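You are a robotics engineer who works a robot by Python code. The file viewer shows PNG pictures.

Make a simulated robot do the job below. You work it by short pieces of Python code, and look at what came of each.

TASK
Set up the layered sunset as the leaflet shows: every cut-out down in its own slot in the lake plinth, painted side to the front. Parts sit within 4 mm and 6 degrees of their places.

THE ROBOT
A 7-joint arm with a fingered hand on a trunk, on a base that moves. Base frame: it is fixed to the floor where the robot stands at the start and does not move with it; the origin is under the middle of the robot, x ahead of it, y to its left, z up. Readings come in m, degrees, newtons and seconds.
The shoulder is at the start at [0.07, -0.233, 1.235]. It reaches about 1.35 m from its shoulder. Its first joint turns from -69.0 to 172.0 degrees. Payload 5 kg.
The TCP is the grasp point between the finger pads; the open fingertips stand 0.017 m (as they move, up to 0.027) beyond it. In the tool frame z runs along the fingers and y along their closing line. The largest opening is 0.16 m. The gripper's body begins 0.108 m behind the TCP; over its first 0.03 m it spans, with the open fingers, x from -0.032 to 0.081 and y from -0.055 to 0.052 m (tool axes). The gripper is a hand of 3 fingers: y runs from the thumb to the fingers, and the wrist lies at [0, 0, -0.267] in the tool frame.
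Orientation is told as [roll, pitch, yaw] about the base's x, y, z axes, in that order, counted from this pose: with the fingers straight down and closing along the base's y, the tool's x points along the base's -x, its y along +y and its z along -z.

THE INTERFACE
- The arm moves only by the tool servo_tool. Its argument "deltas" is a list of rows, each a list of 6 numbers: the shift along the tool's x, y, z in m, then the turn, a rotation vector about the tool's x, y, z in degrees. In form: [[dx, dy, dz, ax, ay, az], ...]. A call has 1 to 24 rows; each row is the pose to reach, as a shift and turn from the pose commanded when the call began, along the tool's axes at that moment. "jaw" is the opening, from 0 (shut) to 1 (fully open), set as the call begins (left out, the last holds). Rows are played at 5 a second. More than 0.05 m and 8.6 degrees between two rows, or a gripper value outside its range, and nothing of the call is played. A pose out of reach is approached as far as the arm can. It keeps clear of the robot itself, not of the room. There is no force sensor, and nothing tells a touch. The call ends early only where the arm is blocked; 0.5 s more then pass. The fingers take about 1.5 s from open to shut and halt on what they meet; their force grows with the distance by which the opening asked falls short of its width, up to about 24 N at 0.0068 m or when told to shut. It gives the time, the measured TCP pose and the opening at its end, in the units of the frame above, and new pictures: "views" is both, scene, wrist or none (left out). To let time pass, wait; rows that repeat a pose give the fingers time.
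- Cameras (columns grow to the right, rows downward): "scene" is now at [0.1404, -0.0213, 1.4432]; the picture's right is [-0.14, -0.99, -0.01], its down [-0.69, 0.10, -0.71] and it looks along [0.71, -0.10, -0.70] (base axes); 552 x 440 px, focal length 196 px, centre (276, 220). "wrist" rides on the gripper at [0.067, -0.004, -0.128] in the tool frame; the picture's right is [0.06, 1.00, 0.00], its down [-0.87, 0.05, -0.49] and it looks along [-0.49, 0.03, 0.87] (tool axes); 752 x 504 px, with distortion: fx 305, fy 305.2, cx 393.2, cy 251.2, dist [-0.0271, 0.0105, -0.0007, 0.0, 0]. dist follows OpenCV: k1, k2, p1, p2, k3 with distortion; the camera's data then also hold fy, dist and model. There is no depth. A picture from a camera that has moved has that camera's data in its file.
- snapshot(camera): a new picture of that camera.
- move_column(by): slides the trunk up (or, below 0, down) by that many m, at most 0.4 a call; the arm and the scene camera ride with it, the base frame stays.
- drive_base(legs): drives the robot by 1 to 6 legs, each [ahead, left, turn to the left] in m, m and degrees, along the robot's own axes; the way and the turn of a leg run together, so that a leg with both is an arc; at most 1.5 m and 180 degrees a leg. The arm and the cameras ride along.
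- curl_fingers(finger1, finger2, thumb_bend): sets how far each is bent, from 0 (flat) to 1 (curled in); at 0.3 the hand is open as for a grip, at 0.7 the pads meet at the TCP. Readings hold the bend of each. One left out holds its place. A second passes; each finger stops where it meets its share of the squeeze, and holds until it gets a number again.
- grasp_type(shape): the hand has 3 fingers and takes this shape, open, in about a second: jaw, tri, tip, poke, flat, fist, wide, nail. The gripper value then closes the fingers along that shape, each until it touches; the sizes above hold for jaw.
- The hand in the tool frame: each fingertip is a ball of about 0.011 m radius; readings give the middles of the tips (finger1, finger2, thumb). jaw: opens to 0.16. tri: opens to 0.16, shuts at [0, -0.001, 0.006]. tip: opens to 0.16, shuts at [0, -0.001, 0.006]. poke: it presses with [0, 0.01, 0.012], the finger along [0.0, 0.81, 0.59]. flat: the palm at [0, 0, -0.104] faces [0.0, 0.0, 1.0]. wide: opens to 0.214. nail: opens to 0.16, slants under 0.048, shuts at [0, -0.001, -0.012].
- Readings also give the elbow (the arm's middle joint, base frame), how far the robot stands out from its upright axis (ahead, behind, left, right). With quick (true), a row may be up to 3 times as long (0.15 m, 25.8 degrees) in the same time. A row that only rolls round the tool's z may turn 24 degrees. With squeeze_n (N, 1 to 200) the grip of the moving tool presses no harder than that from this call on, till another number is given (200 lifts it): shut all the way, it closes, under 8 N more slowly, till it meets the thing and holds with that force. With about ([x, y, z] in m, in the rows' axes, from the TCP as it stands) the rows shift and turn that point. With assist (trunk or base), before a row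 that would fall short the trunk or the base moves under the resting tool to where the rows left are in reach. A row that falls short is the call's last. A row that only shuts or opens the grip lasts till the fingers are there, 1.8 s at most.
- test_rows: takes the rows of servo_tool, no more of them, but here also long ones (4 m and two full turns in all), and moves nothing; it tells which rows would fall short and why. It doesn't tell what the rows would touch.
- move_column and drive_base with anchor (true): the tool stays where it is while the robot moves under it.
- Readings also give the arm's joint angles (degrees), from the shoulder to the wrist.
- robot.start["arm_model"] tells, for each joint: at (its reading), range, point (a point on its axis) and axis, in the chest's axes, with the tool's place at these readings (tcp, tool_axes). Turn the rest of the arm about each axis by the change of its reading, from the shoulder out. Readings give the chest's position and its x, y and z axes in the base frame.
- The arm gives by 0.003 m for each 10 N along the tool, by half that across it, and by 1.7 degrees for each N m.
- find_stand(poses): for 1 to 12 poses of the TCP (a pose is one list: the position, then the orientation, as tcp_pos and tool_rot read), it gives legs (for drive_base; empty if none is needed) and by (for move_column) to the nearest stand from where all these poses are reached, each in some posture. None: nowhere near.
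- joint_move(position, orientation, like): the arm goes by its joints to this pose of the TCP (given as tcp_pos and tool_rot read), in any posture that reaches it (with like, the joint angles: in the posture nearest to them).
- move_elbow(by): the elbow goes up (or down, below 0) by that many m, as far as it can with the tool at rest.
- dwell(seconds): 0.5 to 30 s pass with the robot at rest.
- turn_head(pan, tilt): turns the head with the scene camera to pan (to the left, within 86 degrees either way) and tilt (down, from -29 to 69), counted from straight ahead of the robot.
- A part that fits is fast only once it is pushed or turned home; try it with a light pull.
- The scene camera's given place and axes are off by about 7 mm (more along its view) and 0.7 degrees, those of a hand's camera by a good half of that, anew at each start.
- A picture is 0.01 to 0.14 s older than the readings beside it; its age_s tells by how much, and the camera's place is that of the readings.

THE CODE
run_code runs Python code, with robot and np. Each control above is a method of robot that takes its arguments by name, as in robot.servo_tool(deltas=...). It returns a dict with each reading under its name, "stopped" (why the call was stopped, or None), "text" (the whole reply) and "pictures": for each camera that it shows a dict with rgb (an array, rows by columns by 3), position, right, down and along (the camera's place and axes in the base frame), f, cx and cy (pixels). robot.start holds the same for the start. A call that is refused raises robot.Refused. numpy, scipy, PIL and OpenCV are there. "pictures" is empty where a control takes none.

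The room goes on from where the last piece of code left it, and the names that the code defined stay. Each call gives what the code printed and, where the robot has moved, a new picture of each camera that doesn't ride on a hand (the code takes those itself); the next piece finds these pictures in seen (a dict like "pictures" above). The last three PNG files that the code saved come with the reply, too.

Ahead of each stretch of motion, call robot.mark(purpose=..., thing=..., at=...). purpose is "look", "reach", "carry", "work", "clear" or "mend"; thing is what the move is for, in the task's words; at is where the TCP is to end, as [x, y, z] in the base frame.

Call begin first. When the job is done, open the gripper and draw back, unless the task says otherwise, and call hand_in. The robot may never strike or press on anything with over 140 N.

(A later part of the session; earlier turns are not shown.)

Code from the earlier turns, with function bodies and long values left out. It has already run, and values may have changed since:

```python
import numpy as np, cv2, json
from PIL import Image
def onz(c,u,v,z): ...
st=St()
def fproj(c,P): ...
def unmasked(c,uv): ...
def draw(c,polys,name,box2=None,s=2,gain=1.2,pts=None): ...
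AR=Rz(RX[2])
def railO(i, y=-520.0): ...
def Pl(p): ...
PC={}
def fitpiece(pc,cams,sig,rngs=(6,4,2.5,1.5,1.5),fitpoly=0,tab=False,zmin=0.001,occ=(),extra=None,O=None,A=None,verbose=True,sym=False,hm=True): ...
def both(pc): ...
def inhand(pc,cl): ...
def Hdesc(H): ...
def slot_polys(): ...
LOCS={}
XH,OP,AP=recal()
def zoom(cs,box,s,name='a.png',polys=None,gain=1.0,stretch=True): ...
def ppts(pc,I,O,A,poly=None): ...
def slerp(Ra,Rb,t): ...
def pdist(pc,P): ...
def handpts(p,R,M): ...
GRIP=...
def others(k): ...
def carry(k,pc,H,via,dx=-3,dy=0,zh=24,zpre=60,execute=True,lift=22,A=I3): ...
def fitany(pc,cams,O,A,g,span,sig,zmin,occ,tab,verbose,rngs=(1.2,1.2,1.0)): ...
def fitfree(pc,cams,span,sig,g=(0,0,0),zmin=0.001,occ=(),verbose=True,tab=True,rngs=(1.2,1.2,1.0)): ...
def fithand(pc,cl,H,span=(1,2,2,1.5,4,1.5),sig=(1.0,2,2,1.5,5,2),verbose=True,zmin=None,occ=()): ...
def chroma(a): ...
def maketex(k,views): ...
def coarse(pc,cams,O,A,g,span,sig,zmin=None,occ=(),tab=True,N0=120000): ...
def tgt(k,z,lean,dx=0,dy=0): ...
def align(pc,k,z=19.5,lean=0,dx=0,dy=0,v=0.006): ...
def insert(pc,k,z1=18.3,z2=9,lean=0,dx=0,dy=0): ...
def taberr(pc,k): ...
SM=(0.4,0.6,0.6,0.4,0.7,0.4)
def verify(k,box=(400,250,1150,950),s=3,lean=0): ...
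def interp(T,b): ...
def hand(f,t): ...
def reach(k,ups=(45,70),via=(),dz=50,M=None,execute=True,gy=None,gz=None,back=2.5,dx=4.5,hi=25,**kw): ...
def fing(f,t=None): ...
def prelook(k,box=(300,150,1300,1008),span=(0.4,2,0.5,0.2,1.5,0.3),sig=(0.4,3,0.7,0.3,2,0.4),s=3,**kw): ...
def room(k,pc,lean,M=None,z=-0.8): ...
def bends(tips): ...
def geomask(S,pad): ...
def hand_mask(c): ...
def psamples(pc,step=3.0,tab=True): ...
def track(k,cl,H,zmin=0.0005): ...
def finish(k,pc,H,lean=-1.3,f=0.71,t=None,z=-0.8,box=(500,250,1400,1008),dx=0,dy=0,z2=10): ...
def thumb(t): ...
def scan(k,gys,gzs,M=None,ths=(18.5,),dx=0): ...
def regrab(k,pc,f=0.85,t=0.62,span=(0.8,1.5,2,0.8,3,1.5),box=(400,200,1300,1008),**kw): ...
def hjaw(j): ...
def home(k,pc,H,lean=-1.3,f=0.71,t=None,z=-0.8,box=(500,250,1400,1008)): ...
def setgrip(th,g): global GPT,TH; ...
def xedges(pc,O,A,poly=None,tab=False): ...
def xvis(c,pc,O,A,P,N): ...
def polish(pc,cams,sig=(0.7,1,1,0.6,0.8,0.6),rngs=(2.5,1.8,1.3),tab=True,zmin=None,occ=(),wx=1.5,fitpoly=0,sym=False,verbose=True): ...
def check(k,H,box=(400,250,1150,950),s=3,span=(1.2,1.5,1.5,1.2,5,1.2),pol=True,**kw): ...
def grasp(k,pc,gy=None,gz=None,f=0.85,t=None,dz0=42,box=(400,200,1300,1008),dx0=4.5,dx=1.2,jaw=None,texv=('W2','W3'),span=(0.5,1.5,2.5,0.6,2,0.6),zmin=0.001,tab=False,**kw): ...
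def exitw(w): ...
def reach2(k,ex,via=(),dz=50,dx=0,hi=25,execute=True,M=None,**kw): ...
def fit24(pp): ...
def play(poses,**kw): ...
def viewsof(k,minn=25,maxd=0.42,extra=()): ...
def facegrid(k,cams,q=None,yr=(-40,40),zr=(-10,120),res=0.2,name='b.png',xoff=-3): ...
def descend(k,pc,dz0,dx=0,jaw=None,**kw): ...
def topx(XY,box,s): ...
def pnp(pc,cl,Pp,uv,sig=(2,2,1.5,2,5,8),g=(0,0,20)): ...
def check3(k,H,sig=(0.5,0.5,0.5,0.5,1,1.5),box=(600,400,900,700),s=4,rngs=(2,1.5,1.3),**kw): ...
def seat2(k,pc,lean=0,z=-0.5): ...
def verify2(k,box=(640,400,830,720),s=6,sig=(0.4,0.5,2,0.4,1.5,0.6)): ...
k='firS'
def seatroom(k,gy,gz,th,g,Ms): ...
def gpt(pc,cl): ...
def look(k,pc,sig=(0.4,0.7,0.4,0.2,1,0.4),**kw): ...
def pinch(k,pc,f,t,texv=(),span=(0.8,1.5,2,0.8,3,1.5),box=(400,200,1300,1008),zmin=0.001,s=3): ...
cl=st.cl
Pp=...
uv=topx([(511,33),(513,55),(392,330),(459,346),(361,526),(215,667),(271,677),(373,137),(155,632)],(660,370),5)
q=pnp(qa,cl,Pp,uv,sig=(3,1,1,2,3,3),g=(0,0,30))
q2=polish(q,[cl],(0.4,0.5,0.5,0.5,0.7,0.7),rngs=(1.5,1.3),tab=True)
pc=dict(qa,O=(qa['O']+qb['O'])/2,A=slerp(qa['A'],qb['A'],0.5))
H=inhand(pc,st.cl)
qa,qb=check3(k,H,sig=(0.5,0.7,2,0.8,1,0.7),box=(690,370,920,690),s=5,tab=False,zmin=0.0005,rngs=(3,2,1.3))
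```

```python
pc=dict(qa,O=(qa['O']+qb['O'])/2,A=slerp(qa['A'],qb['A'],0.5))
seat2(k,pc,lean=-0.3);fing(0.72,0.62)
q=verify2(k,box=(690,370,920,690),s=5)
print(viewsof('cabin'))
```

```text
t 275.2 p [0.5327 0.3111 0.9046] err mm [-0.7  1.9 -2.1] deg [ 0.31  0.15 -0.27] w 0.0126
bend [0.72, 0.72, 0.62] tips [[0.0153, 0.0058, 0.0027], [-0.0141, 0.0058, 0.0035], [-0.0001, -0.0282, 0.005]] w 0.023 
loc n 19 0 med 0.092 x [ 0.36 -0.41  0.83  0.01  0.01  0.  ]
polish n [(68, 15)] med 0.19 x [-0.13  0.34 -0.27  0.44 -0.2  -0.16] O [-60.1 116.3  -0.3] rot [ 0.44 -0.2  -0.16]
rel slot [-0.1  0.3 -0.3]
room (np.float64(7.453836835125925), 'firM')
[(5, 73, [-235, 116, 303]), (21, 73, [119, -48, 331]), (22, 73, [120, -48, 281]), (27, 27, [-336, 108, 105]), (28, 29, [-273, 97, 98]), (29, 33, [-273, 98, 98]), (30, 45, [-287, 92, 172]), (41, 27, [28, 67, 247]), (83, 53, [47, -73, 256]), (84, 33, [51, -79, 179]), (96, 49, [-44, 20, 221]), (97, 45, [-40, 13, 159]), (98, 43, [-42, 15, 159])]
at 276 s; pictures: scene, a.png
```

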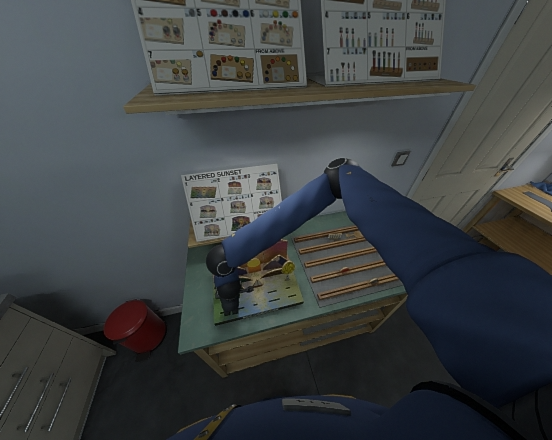

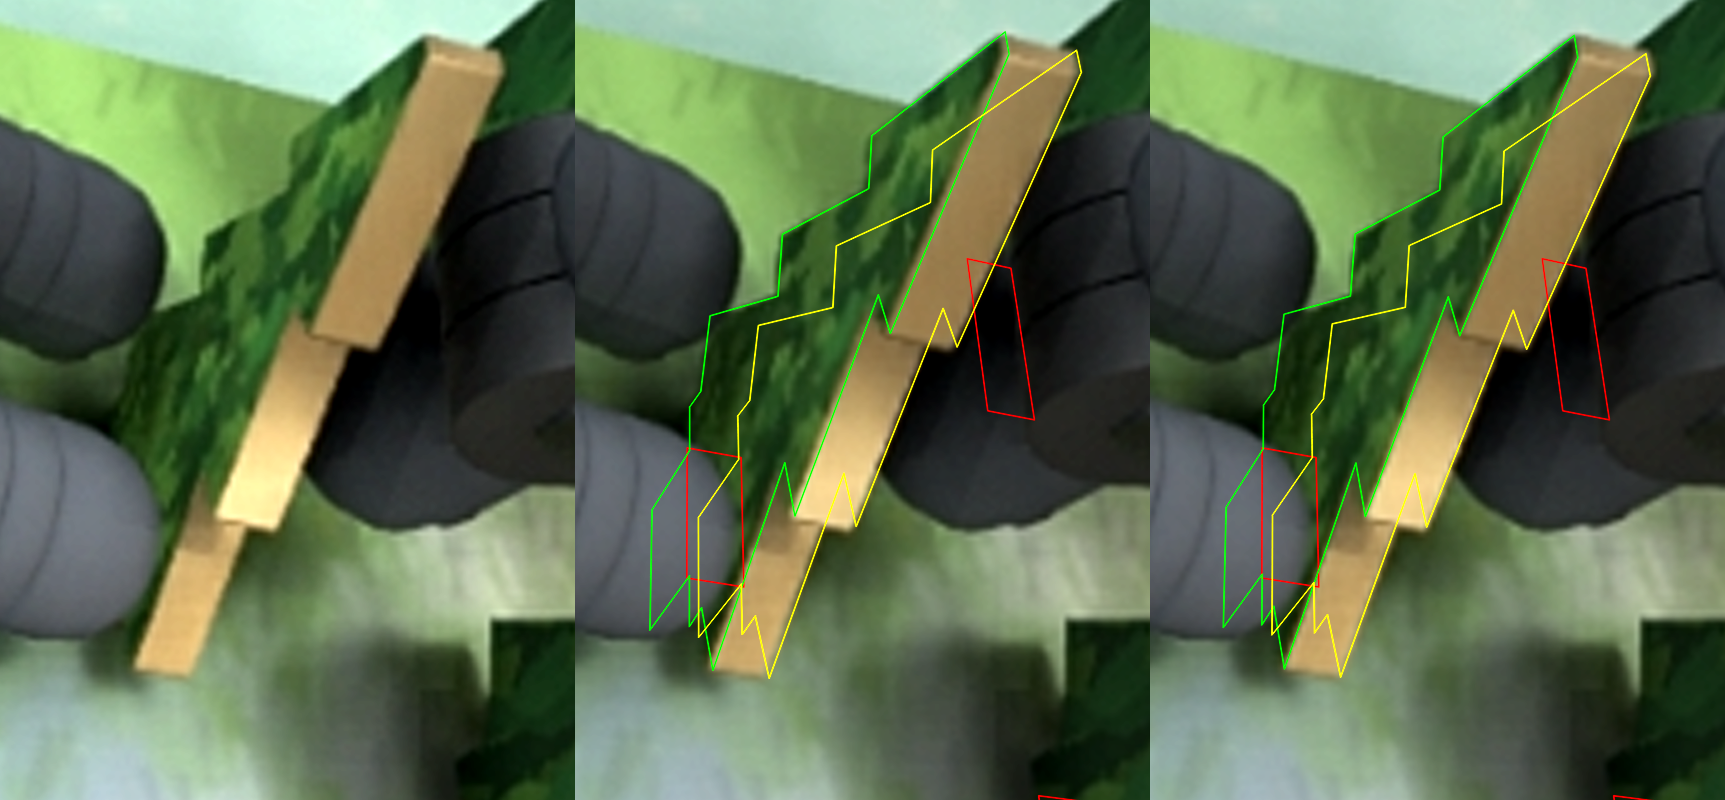

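```python
HOPEN=hand(*bends(st.last['fingertips']))
k='cabin';cams=[LOCS[i] for i in (5,21,22,30,83,84,96,97)]
qf=polish(PC[k],cams,(0.5,1.5,0.5,0.1,1,0.3),rngs=(3,2.5,1.5,1.3),tab=False,zmin=0.001,fitpoly=1.5,sym=True)
qf=polish(qf,cams,(0.5,1.5,0.5,0.1,1,0.3),tab=False,zmin=0.001,fitpoly=1,sym=True)
print(np.round(np.array(qf['poly']),1).tolist())
facegrid(k,[LOCS[i] for i in (5,30,96,97)],qf,yr=(-45,45),zr=(-10,65),res=0.2)
print(viewsof('reed',15))
```

```text
polish n [(58, 7), (72, 11), (71, 11), (8, 0), (39, 9), (27, 3), (44, 9), (42, 0)] med 0.21 x [-0.36  0.32  0.24  0.01 -0.18 -0.28] O [  43.5 -729.7   -3.2] rot [ 0.01 -0.18  0.03]
polish n [(57, 7), (71, 11), (70, 11), (10, 0), (39, 9), (26, 3), (45, 9), (43, 3)] med 0.2 x [-0.05  0.05 -0.    0.05  0.05 -0.02] O [  43.4 -729.6   -3.2] rot [ 0.06 -0.13  0.01]
[[30.1, 0.0], [30.0, 30.4], [36.8, 30.5], [3.2, 58.1], [-3.2, 58.1], [-36.8, 30.5], [-30.0, 30.4], [-30.1, 0.0]]
[(3, 44, [-145, -37, 368]), (5, 37, [-151, 119, 303]), (21, 37, [204, -44, 331]), (27, 16, [-251, 111, 105]), (28, 39, [-188, 100, 98]), (29, 41, [-188, 101, 98]), (30, 27, [-202, 96, 172]), (83, 35, [132, -70, 256]), (84, 46, [136, -76, 179]), (96, 32, [41, 24, 221]), (97, 25, [45, 17, 159]), (98, 25, [43, 18, 159])]
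at 276 s; pictures: b.png
```

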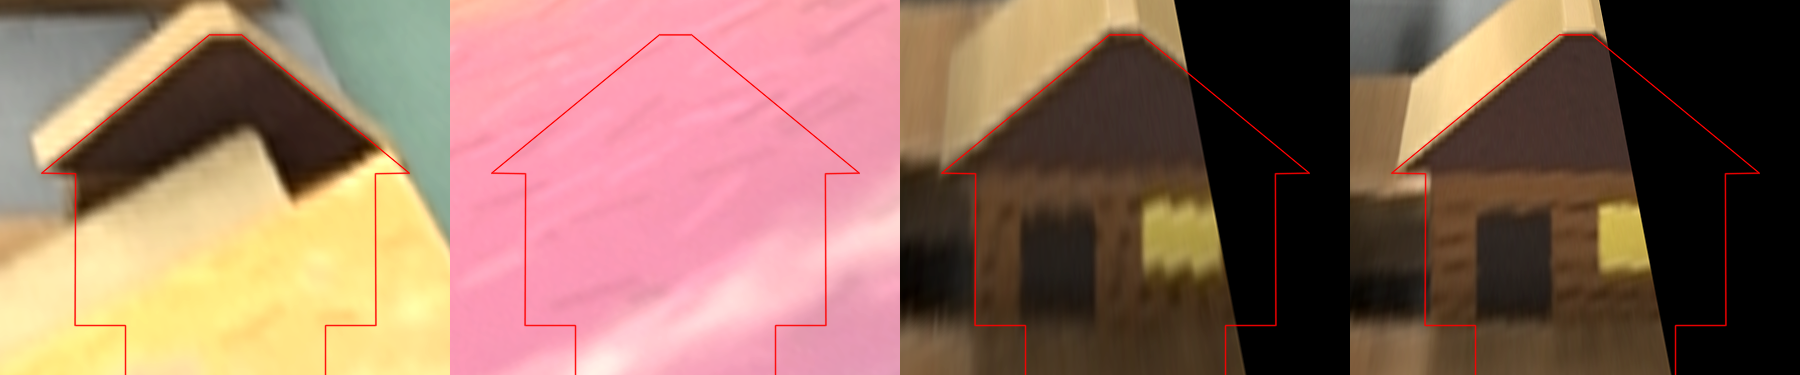

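```python
PC[k].update(O=qf['O'],A=qf['A'],poly=qf['poly']);GRIP[k]=(0,34)
exS=[(0.5,0,8,0.004,0.008),(0,0,45,0.015,0.03),(-22,-12,85,0.04,0.042)]
viaC=[(-88,-110,140,0.4),(-10,-560,135,0.9)]
pp=reach2(k,exS,via=viaC,dz=50,dx=-3,hi=22,execute=False)
seatroom(k,0,32,14,(-5.5,2.3),[hand(0.755,0.66),hjaw(0.15)])
```

```text
hand  0:3firS 1:3firS 2:1firS 3:24firS 9:21birch 10:25birch 24:17cabin
25 every row is in reach
fingertips at the 
cabin 0 32 14 seat ['22.6 plinth', '11.2 plinth'] pick ['20.6 rail3', '13.0 reed']
at 276 s; pictures: scene
```

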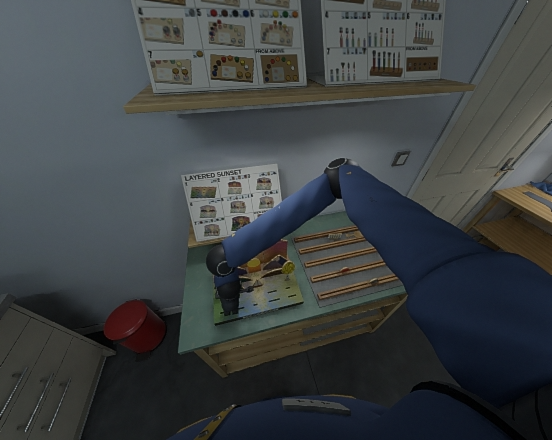

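```python
exS=[(1,0,8,0.004,0.008),(1,0,62,0.012,0.03),(-24,-14,92,0.04,0.042)]
pp=reach2(k,exS,via=viaC,dz=50,dx=-3,hi=22)
pc=prelook(k,span=(0.4,2,0.5,0.3,2,0.5),box=(200,150,1300,1008))
pc=polish(pc,[st.cl],(0.4,1,0.5,0.2,1,0.4),tab=False,zmin=0.001);st.pre=(st.cl,pc)
```

```text
hand  0:2firS 1:2firS 2:4firS 3:17firS 9:22birch 10:21birch 25:17cabin
26 
t 281.7 p [ 0.724  -0.5161  0.9578] err mm [-1.7  2.1 -2.8] deg [0.15 0.14 0.18] w 0.0225
loc n 0 479 med 0.078 x [-0.33 -0.02 -0.67  0.08 -0.08  0.11]
fit n [58] med 0.19 inl 0.88 x [-0.1  -0.07 -0.3   0.13 -0.17 -0.1 ] sd [0.3  0.29 0.58 0.28 0.36 0.25]
coarse [-0.   0.2  0.1 -0.1  0.6  0.1] score 4.28 next 0.00 O [  43.3 -729.4   -3.4] rot [0.13 0.33 0.32]
polish n [(57, 4)] med 0.19 x [-0.08  0.08  0.18  0.01  0.    0.24] O [  43.3 -729.3   -3.2] rot [0.14 0.33 0.56]
at 282 s; pictures: scene, a.png
```

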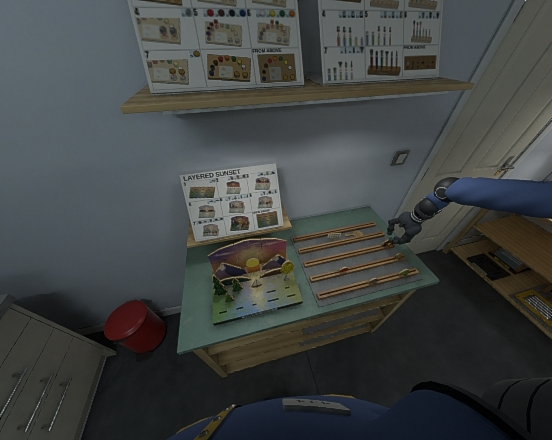

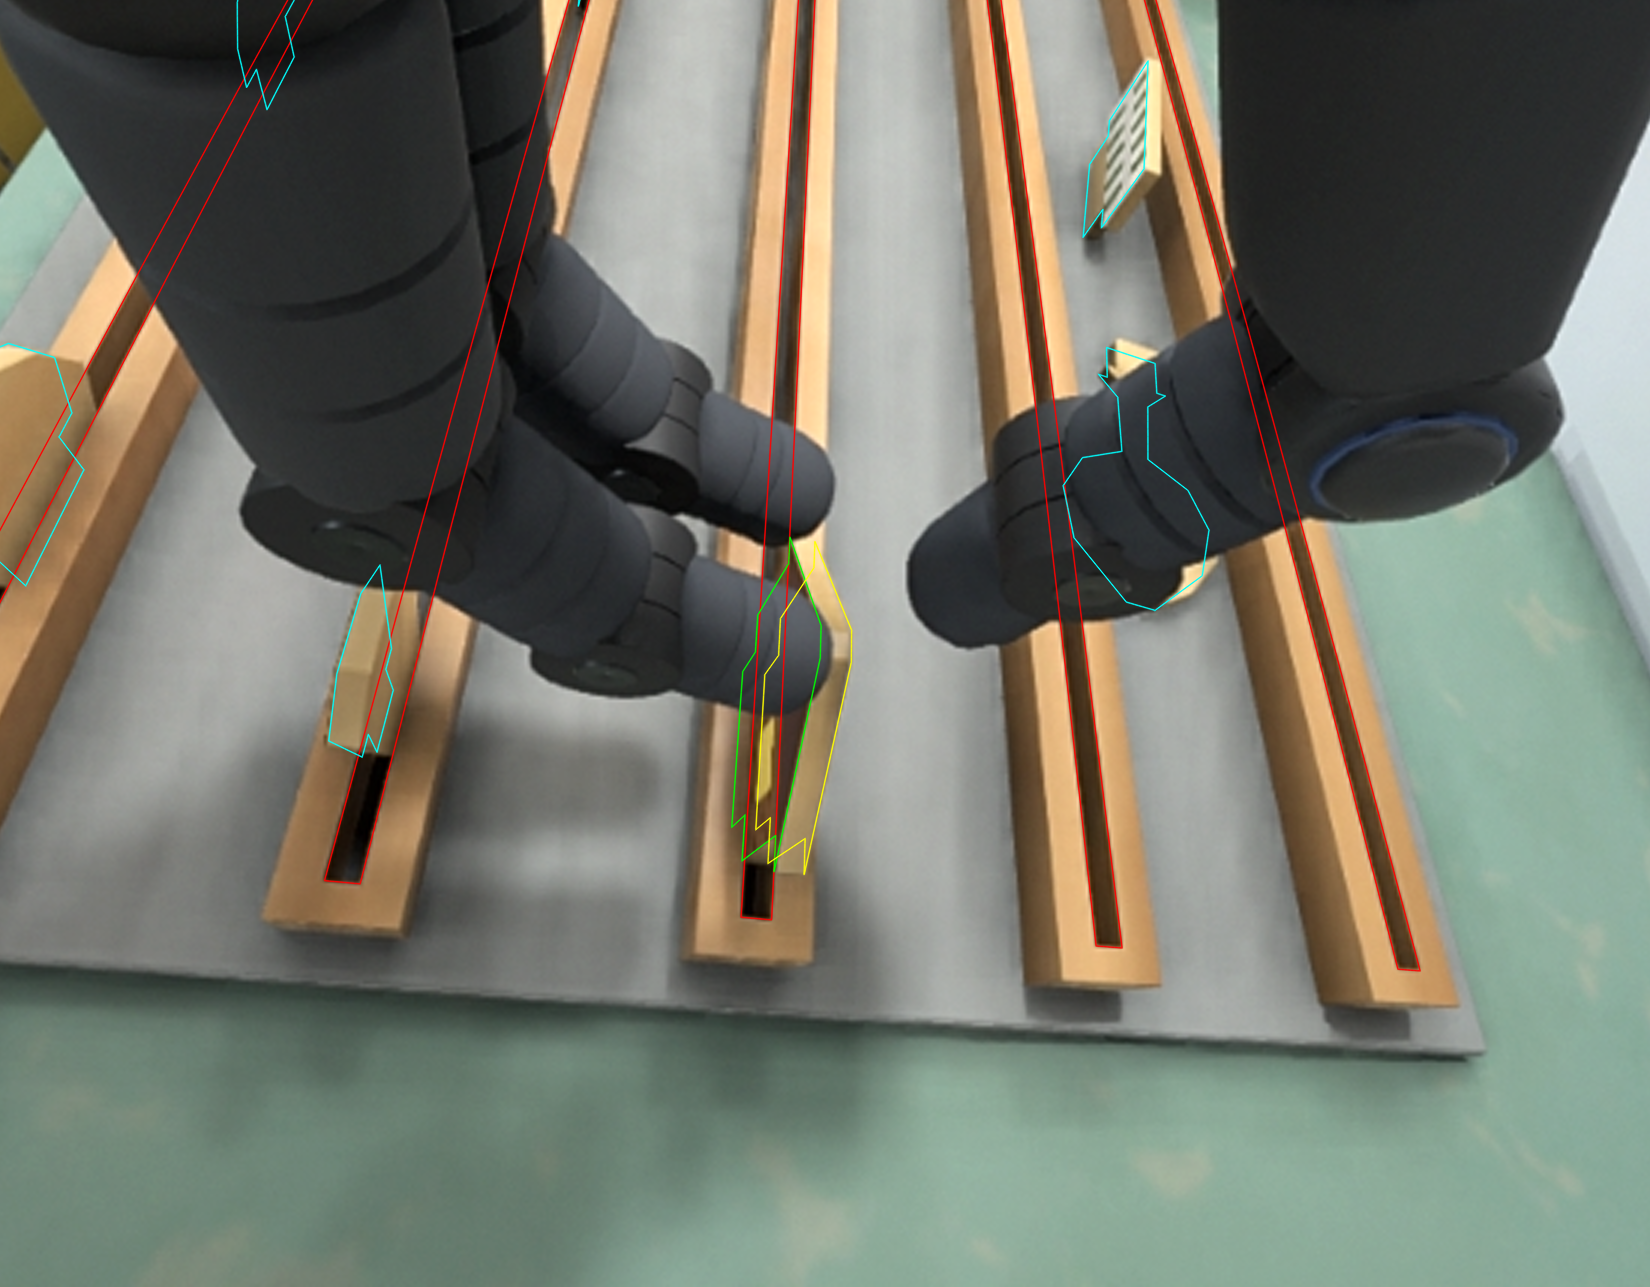

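```python
PC[k].update(O=pc['O'],A=pc['A'])
descend(k,pc,36,dx=0.0,jaw=0.15)
pc=look(k,pc);g_=gpt(pc,st.cl)
if abs(g_[1])<3 and 28<g_[2]<38 and -1.5<g_[0]<3: pc,H=pinch(k,pc,0.78,0.675,texv=(96,),box=(550,350,1000,850),s=5)
else: draw(st.cl,both(pc),'a.png',(550,350,1000,850),s=5)
```

```text
offset mm [ 2.7 -2.2  2.3] deg [-0.09 -0.1   0.03]
t 283.2 p [ 0.7284 -0.5178  0.911 ] err mm [-3.1  2.1 -1.9] deg [0.25 0.28 0.21] w 0.0244
loc n 0 305 med 0.086 x [ 1.55  0.23 -0.36 -0.08 -0.07  0.19]
polish n [(81, 8)] med 0.18 x [-0.03 -0.19  0.44  0.04 -0.24  0.21] O [  43.2 -729.5   -2.8] rot [0.19 0.09 0.77]
grip point in piece [ 0.1 -0.2 33.2] piece rot in hand [-0.13 -0.39  0.28]
bend [0.75, 0.75, 0.66] tips [[0.0153, 0.0008, -0.0028], [-0.0152, 0.001, -0.0019], [0.0003, -0.0209, 0.0065]] w 0.0137 
loc n 0 274 med 0.074 x [ 1.24  0.03  0.32 -0.03 -0.03  0.22]
fit n [75] med 0.13 inl 0.92 x [-0.01 -0.16 -0.01 -0.02 -0.27  0.12] sd [0.53 0.36 0.66 0.33 0.27 0.35]
coarse [ 0.4 -0.2 -0.2  0.1  3.6 -0.1] score 4.05 next 0.00 O [  43.7 -729.7   -2.4] rot [0.34 3.41 0.77]
polish n [(73, 10)] med 0.18 x [ 0.08 -0.2   0.02 -0.53 -0.08 -0.13] O [  43.8 -729.9   -2.4] rot [-0.19  3.32  0.65]
grip point in piece [-3.1 -0.2 32.5] piece rot in hand [-0.48  2.86  0.19]
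at 284 s; pictures: scene, a.png
```

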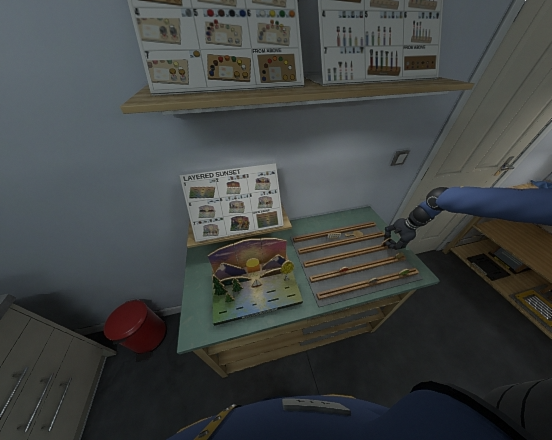

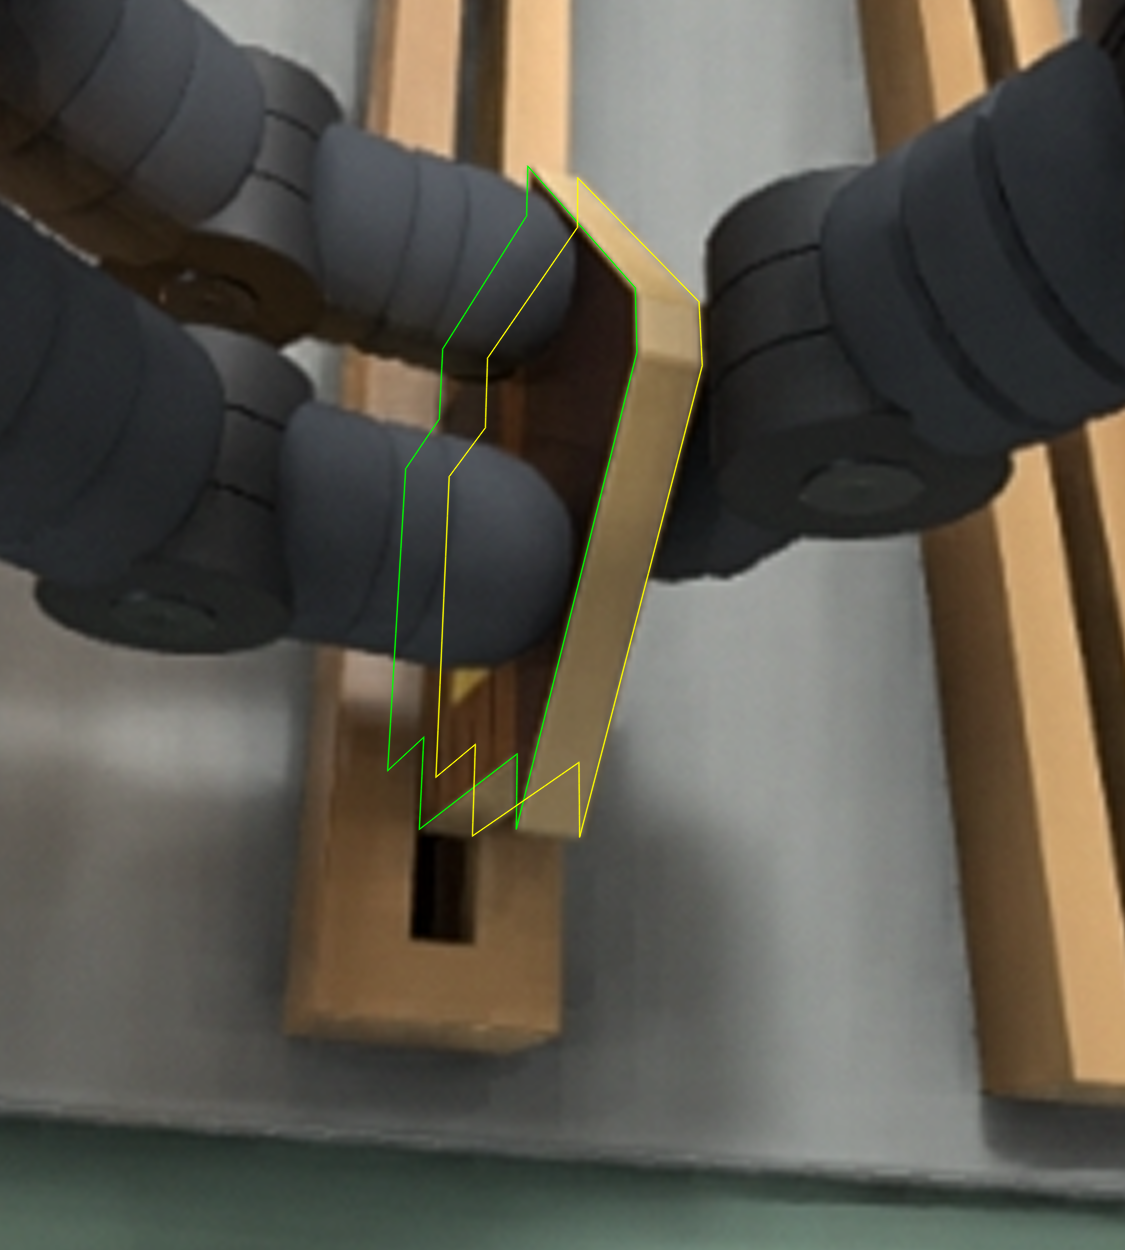

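```python
HSHUT=hand(0.755,0.66)
viaK=[(40,-715,64,0.1),(-100,-300,72,0.8),(-100,-130,58,1)]
pp=carry(k,pc,H,via=viaK,lift=22,dx=-1.5,dy=0,zpre=46,zh=25,execute=False)
```

```text
hand  
piece 0:-3rail3 1:-3rail3 2:-1rail3 3:10rail3 10:22bushR 11:19bushR 12:24bushR 21:17plinth 22:5plinth
23
every row is in reach
fingertips at the last pose, as now bent (base frame): [[0.552, 0.117, 0.938], [0.549, 0.147, 0.938], [0.574, 0.135, 0.936]]
at 284 s; pictures: scene
```

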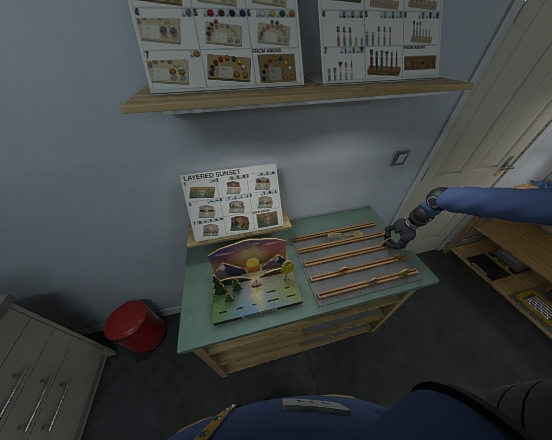

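```python
pp=carry(k,pc,H,via=viaK,lift=22,dx=-1.5,dy=0,zpre=46,zh=25)
pc,H=check(k,H,span=(2,1.2,1.5,1.2,3,1.5),sig=(2,2,2,2,4,2),box=(550,350,1000,850),s=5)
print(st.last['bend'],st.last['fingertips'])
```

```text
hand  
piece 0:-3rail3 1:-3rail3 2:-1rail3 3:10rail3 10:22bushR 11:19bushR 12:24bushR 21:17plinth 22:5plinth
23
t 289.5 p [0.5537 0.1356 0.9342] err mm [ 0.7  4.6 -2.6] deg [-0.11  0.44 -0.03] w 0.0131
loc n 78 0 med 0.14 x [-0.49  0.15  0.43 -0.07  0.02 -0.08]
fit n [99] med 0.15 inl 0.96 x [-0.59 -0.24  0.84  0.21 -0.14  1.05] sd [0.19 0.26 0.39 0.3  0.13 0.21]
coarse [ 1.5  0.4 -0.5 -0.5 -0.9 -0.8] score 3.83 next 0.00 O [-58.4 -62.3  22.5] rot [-0.08 -0.76 -0.48]
grip point in piece [-4.1 -0.2 32.6] piece rot in hand [-0.57  1.75 -0.2 ]
polish n [(101, 10)] med 0.18 x [ 0.1   0.19 -0.2  -0.06 -0.    0.09] O [-58.3 -62.1  22.3] rot [-0.15 -0.76 -0.39]
grip point in piece [-4.2 -0.4 32.8] piece rot in hand [-0.63  1.75 -0.11]
tab corner errors [2.  3.9 6.2] [1.8 3.9 6.3]
[0.76, 0.76, 0.66] [[0.0152, 0.0001, -0.0037], [-0.0152, 0.0001, -0.004], [0.0001, -0.022, 0.006]]
at 290 s; pictures: scene, a.png, b.png
```

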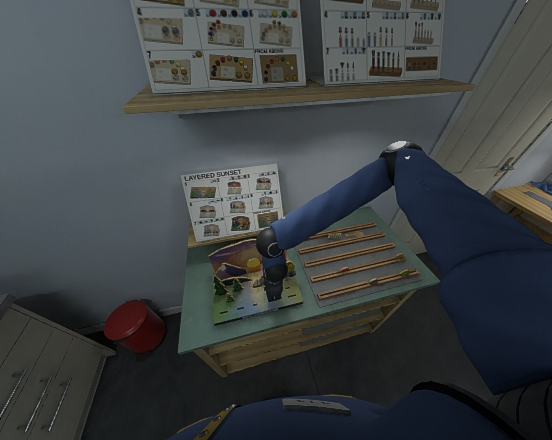

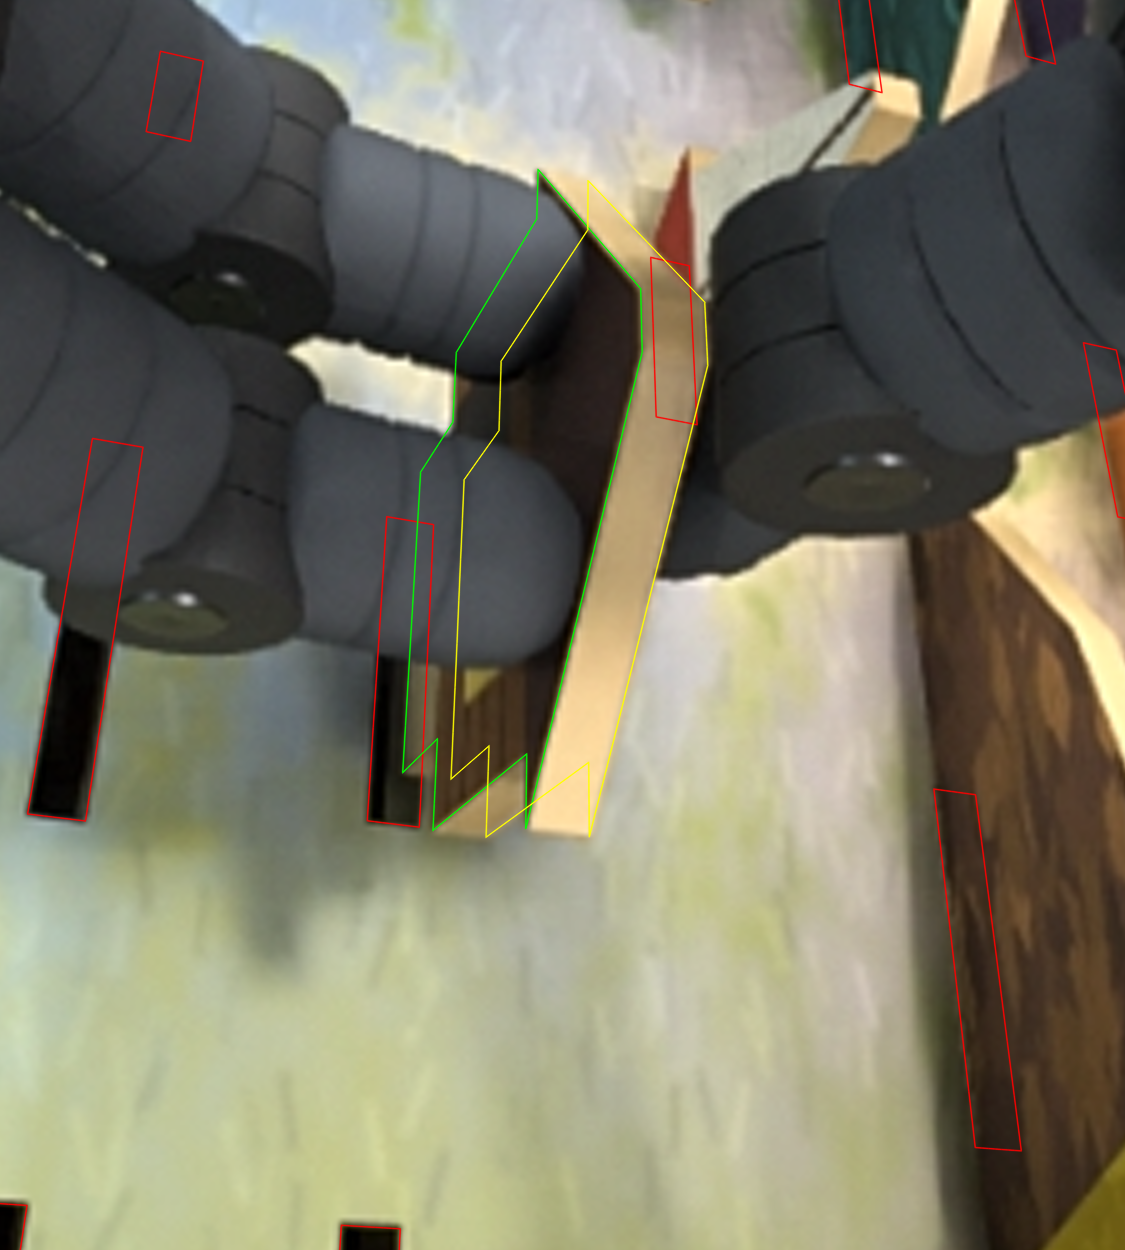

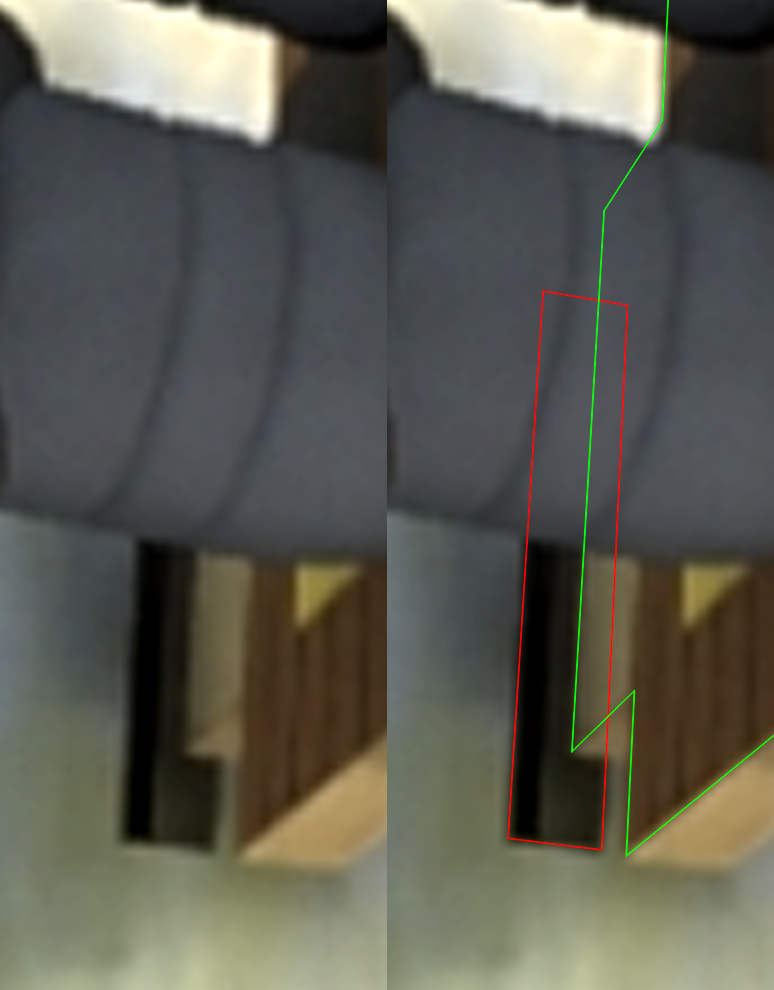

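```python
align(pc,k,z=19.8,lean=0,dx=0.3,dy=1.0)
pc,H=check(k,H,span=SM,box=(550,350,1000,850),s=3)
```

```text
t 290.0 p [0.5526 0.1311 0.9325] err mm [ 0.1  3.3 -2. ] deg [-0.02  0.09 -0.01] w 0.0131
loc n 77 0 med 0.129 x [ 0.9  -0.03  0.41 -0.05  0.03  0.03]
fit n [98] med 0.15 inl 0.95 x [-0.26 -0.08  0.4   0.15 -0.21  0.53] sd [0.19 0.25 0.4  0.29 0.13 0.22]
coarse [ 0.3 -0.   0.  -0.1  0.2 -0.6] score 3.84 next 0.00 O [-60.5 -65.5  19.6] rot [ 0.02 -0.16  0.11]
grip point in piece [-4.1 -0.2 32.6] piece rot in hand [-0.61  1.79 -0.16]
polish n [(98, 7)] med 0.14 x [-0.01  0.06 -0.01 -0.13  0.    0.1 ] O [-60.5 -65.4  19.6] rot [-0.11 -0.16  0.21]
grip point in piece [-4.1 -0.3 32.7] piece rot in hand [-0.73  1.8  -0.06]
tab corner errors [-0.5  0.5  3.6] [-0.4  0.5  3.7]
at 290 s; pictures: scene, a.png, b.png
```

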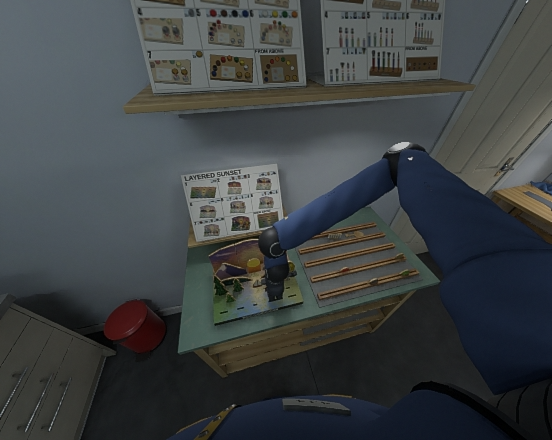

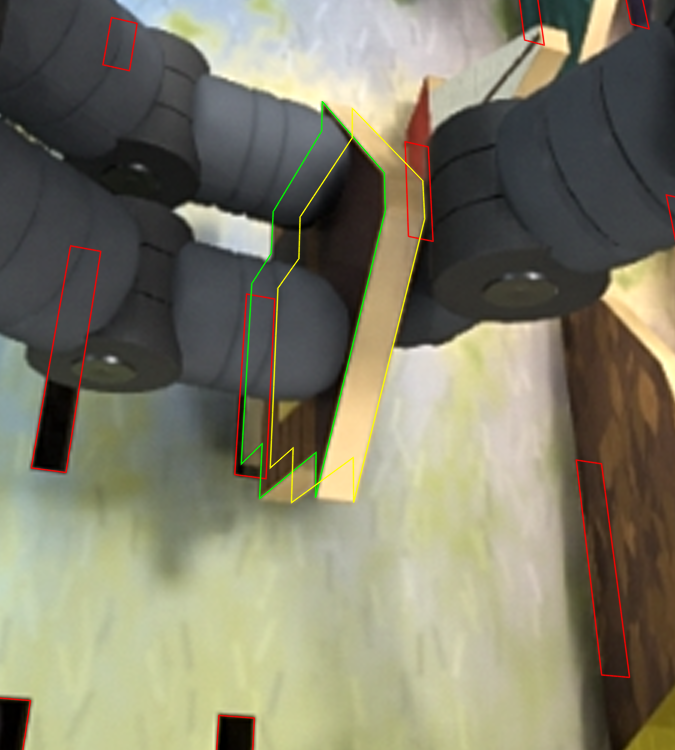

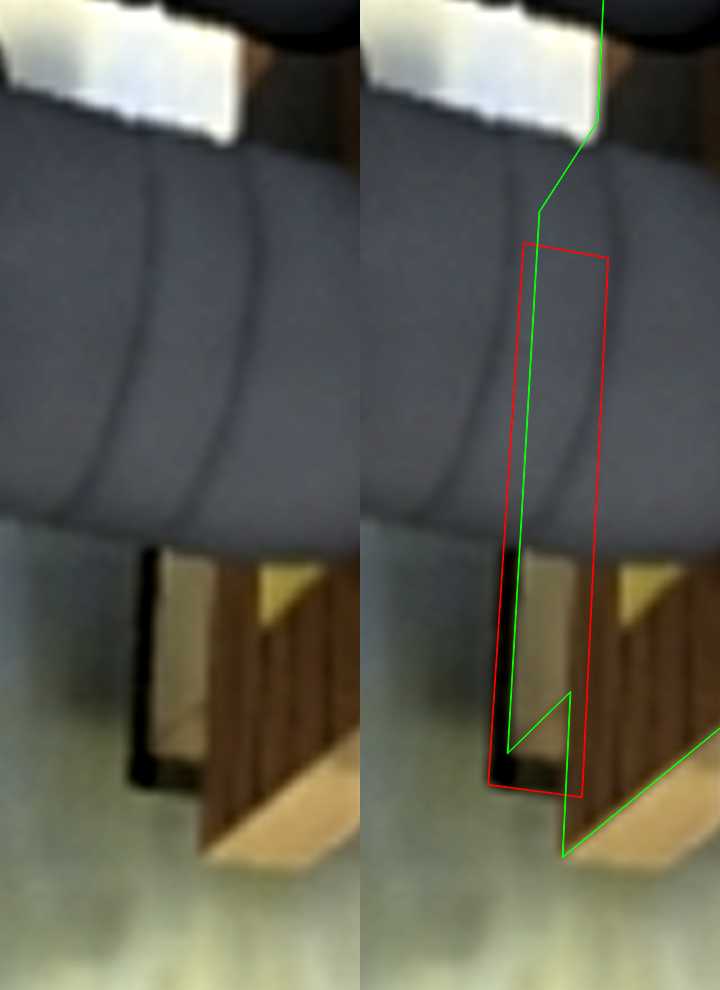

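```python
pc,H=finish(k,pc,H,lean=0,f=0.71,t=0.62,dx=-0.1,dy=0.3,box=(400,250,1150,950))
```

```text
t 291.1 p [0.5533 0.1302 0.9255] err mm [0.3 2.6 0.6] deg [-0.01 -0.07  0.19] w 0.013
loc n 78 0 med 0.116 x [-0.67  0.99 -0.15 -0.07 -0.07  0.05]
fit n [78] med 0.13 inl 0.96 x [ 0.14 -0.06 -0.03  0.46 -0.45  0.16] sd [0.22 0.25 0.36 0.3  0.16 0.2 ]
coarse [-0.1 -0.1  0.3  0.1  0.3 -0.2] score 3.94 next 0.00 O [-60.5 -66.3  12.8] rot [ 0.58 -0.3   0.21]
grip point in piece [-3.9 -0.1 32.3] piece rot in hand [-0.17  1.74 -0.05] rel slot [-0.5 -0.3 12.8] [ 0.58 -0.3   0.21]
t 292.4 p [0.5534 0.1316 0.9118] err mm [0.  3.4 0.4] deg [ 0.19 -0.24  0.  ] w 0.0134
bend [0.71, 0.71, 0.61] tips [[0.0155, 0.0081, 0.0032], [-0.0145, 0.0084, 0.0035], [-0.0001, -0.0284, 0.0048]] w 0.0245 
loc n 74 0 med 0.131 x [-0.61  0.32 -0.25 -0.06  0.   -0.04]
fit n [77] med 0.12 inl 0.94 x [ 0.29 -0.01 -0.4   0.22 -0.4  -0.24] sd [0.24 0.26 0.36 0.26 0.21 0.15]
coarse [-0.1 -0.2 -0.1  0.2  0.3  0.3] score 4.25 next 0.00 O [-59.7 -66.2  -0.3] rot [ 0.37 -0.34  0.19]
rel slot [ 0.3 -0.2 -0.3]
room (np.float64(14.081041003616285), 'plinth')
at 294 s; pictures: scene, a.png
```

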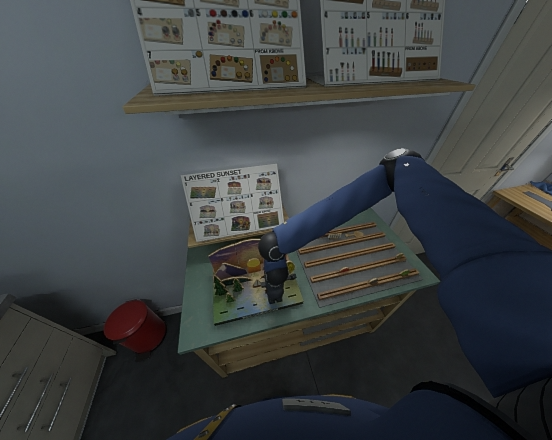

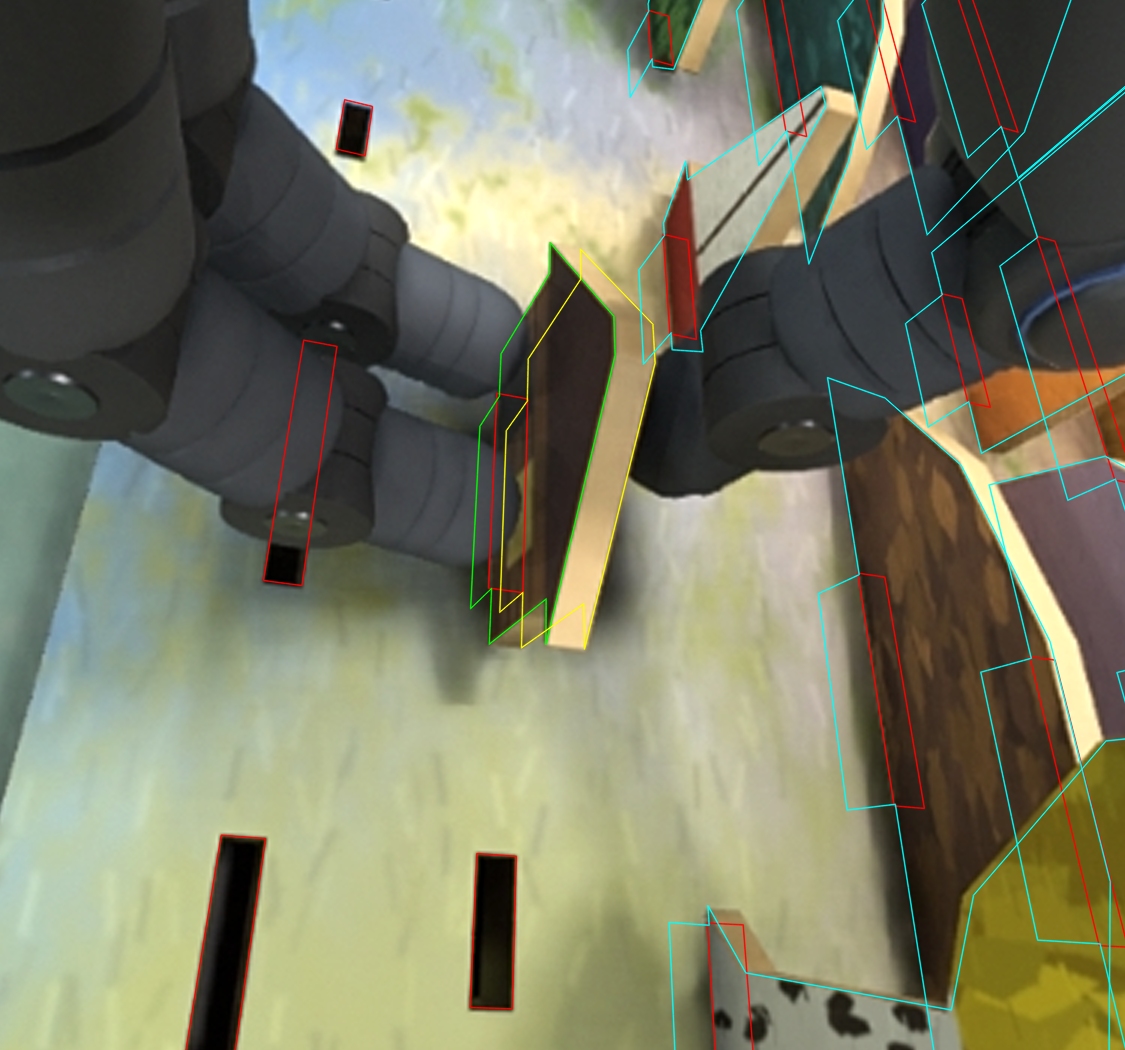

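```python
HOPEN=hand(*bends(st.last['fingertips']))
k='maple';q=PC[k];print(q['A'].round(2))
I=psamples(q,tab=True);P,T,N=ppts(q,I,q['O'],q['A']);vs=[]
for i,c in LOCS.items():
    if np.linalg.norm(c['position']-q['O'])>0.36 or ((P-c['position'])@c['along']).min()<0.02: continue
    uv=fproj(c,P);ok=(uv[:,0]>4)&(uv[:,0]<747)&(uv[:,1]>3)&(uv[:,1]<500)&unmasked(c,uv)
    if ok.mean()>0.6: vs.append((i,round(ok.mean(),2),np.round((c['position']-q['O'])*1000).astype(int).tolist()))
print(vs)
facegrid(k,[LOCS[i] for i in (83,84,96,13)],yr=(-40,40),zr=(-25,100),res=0.2,xoff=3)
```

```text
[[ 0.   -0.99 -0.12]
 [ 0.    0.12 -0.99]
 [ 1.    0.    0.  ]]
[(13, np.float64(1.0), [-34, -55, 319]), (14, np.float64(1.0), [-25, -54, 266]), (15, np.float64(1.0), [-25, -53, 266]), (16, np.float64(1.0), [-24, -53, 311]), (35, np.float64(1.0), [-208, -58, 245]), (36, np.float64(1.0), [-205, -58, 198]), (41, np.float64(1.0), [-104, -84, 259]), (42, np.float64(0.77), [-107, -84, 214]), (61, np.float64(1.0), [-274, -74, 197]), (62, np.float64(1.0), [-277, -72, 158]), (84, np.float64(1.0), [-81, -230, 192]), (89, np.float64(0.81), [-15, 238, 231]), (96, np.float64(1.0), [-176, -131, 234]), (97, np.float64(0.67), [-172, -138, 172]), (98, np.float64(0.64), [-174, -137, 171])]
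at 294 s; pictures: b.png
```

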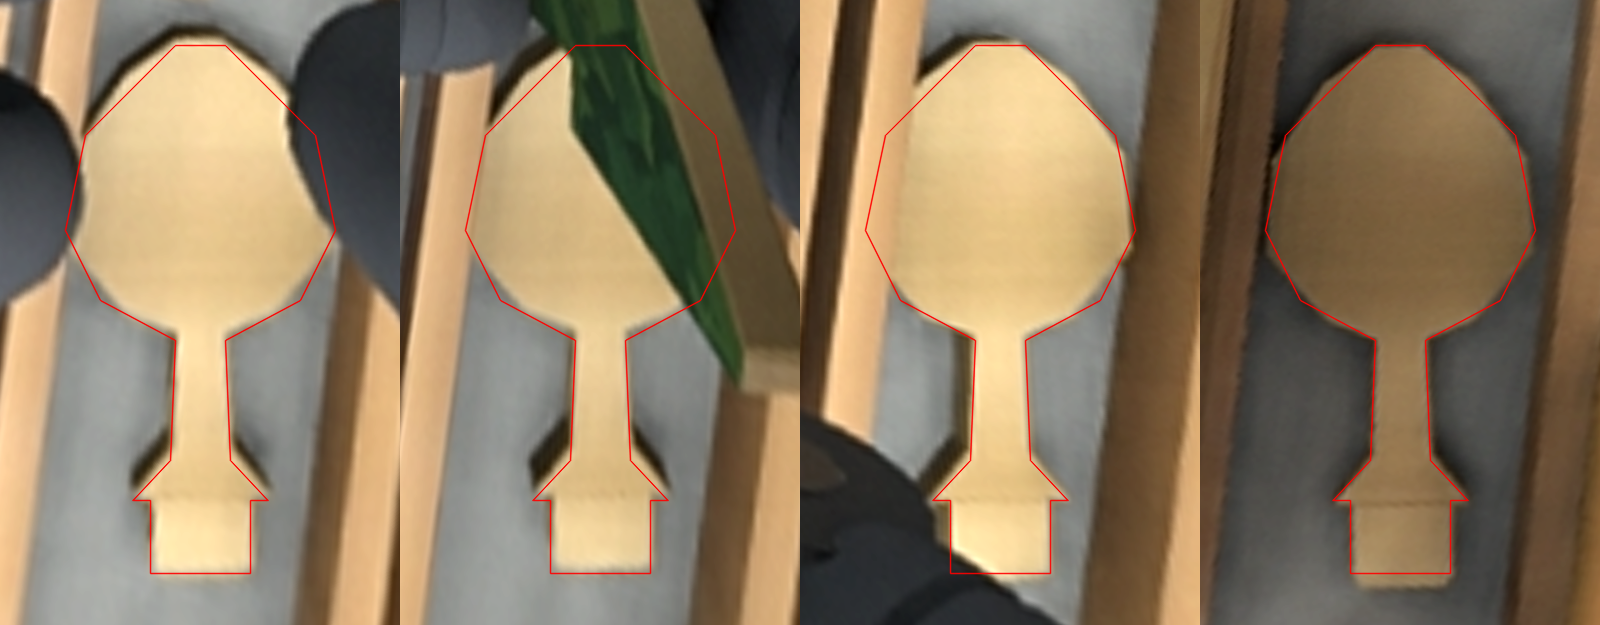

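```python
h=[(13.5,0),(5.5,9),(4.7,33),(16,37.5),(26.5,50),(26.5,68),(17,84),(5,92)]
PC[k]['poly']=h+[(-y,z) for y,z in h[::-1]]
def railocc():
    out=[]
    for i in (1,2):
        for dx in (-10,0,10): out.append(dict(poly=[(260,0),(260,18.4),(-260,18.4),(-260,0)],L=1,O=railO(i)+np.array([dx,0,0])/1000-[0,0,railO(i)[2]+0.0195],A=AR))
    return out
cams=[LOCS[i] for i in (13,14,35,36,41,83,84,96,89)]
qf=fitpiece(PC[k],cams,(1.5,1.5,1.5,2,0.05,0.05),rngs=(3,2.5,2,1.5),fitpoly=2,sym=True,tab=True,zmin=None,occ=railocc())
qf=polish(qf,cams,(1,1,1,1,0.05,0.05),tab=True,fitpoly=1.0,sym=True,occ=railocc())
print(np.round(np.array(qf['poly']),1).tolist(),qf['A'].round(3))
facegrid(k,[LOCS[i] for i in (83,96,13,41)],qf,yr=(-40,40),zr=(-25,100),res=0.2,xoff=3)
PC[k].update(O=qf['O'],A=qf['A'],poly=qf['poly'])
c=seen['scene'];zt=OP[2]-0.0215
for uv in [(438,287),(179,354),(372,206),(419,279),(305,313)]:
    print(uv,np.round(Pl(onz(c,uv,zt))) if True else 0)
Image.fromarray(np.clip(c['rgb'][190:370,270:460]*2.0,0,255).astype(np.uint8)).resize((1330,1260),Image.BICUBIC).save('a.png')
```

```text
fit n [132, 127, 22, 3, 70, 79, 80, 117, 85] med 0.15 inl 0.92 x [-0.96 -0.58 -0.5  -0.58 -0.01  0.  ] sd [0.06 0.04 0.11 0.05 0.05 0.05]
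polish n [(133, 0), (126, 0), (21, 2), (3, 0), (69, 0), (82, 0), (76, 6), (114, 14), (87, 6)] med 0.16 x [-0.03 -0.02 -0.07 -0.01 -0.01  0.  ] O [ 176.7 -578.5  -17. ] rot [ 63.67 -72.72  63.66]
[[13.9, 0.0], [5.9, 10.3], [5.0, 33.1], [14.8, 37.0], [26.9, 50.8], [25.4, 69.3], [14.6, 84.8], [4.8, 91.6], [-4.8, 91.6], [-14.6, 84.8], [-25.4, 69.3], [-26.9, 50.8], [-14.8, 37.0], [-5.0, 33.1], [-5.9, 10.3], [-13.9, 0.0]] [[-0.    -0.991 -0.132]
 [-0.     0.132 -0.991]
 [ 1.    -0.    -0.   ]]
Traceback (most recent call last):
  File "code181", line 17, in <module>
    print(uv,np.round(Pl(onz(c,uv,zt))) if True else 0)
                         ~~~^^^^^^^^^
TypeError: onz() missing 1 required positional argument: 'z'
at 294 s; pictures: b.png
```

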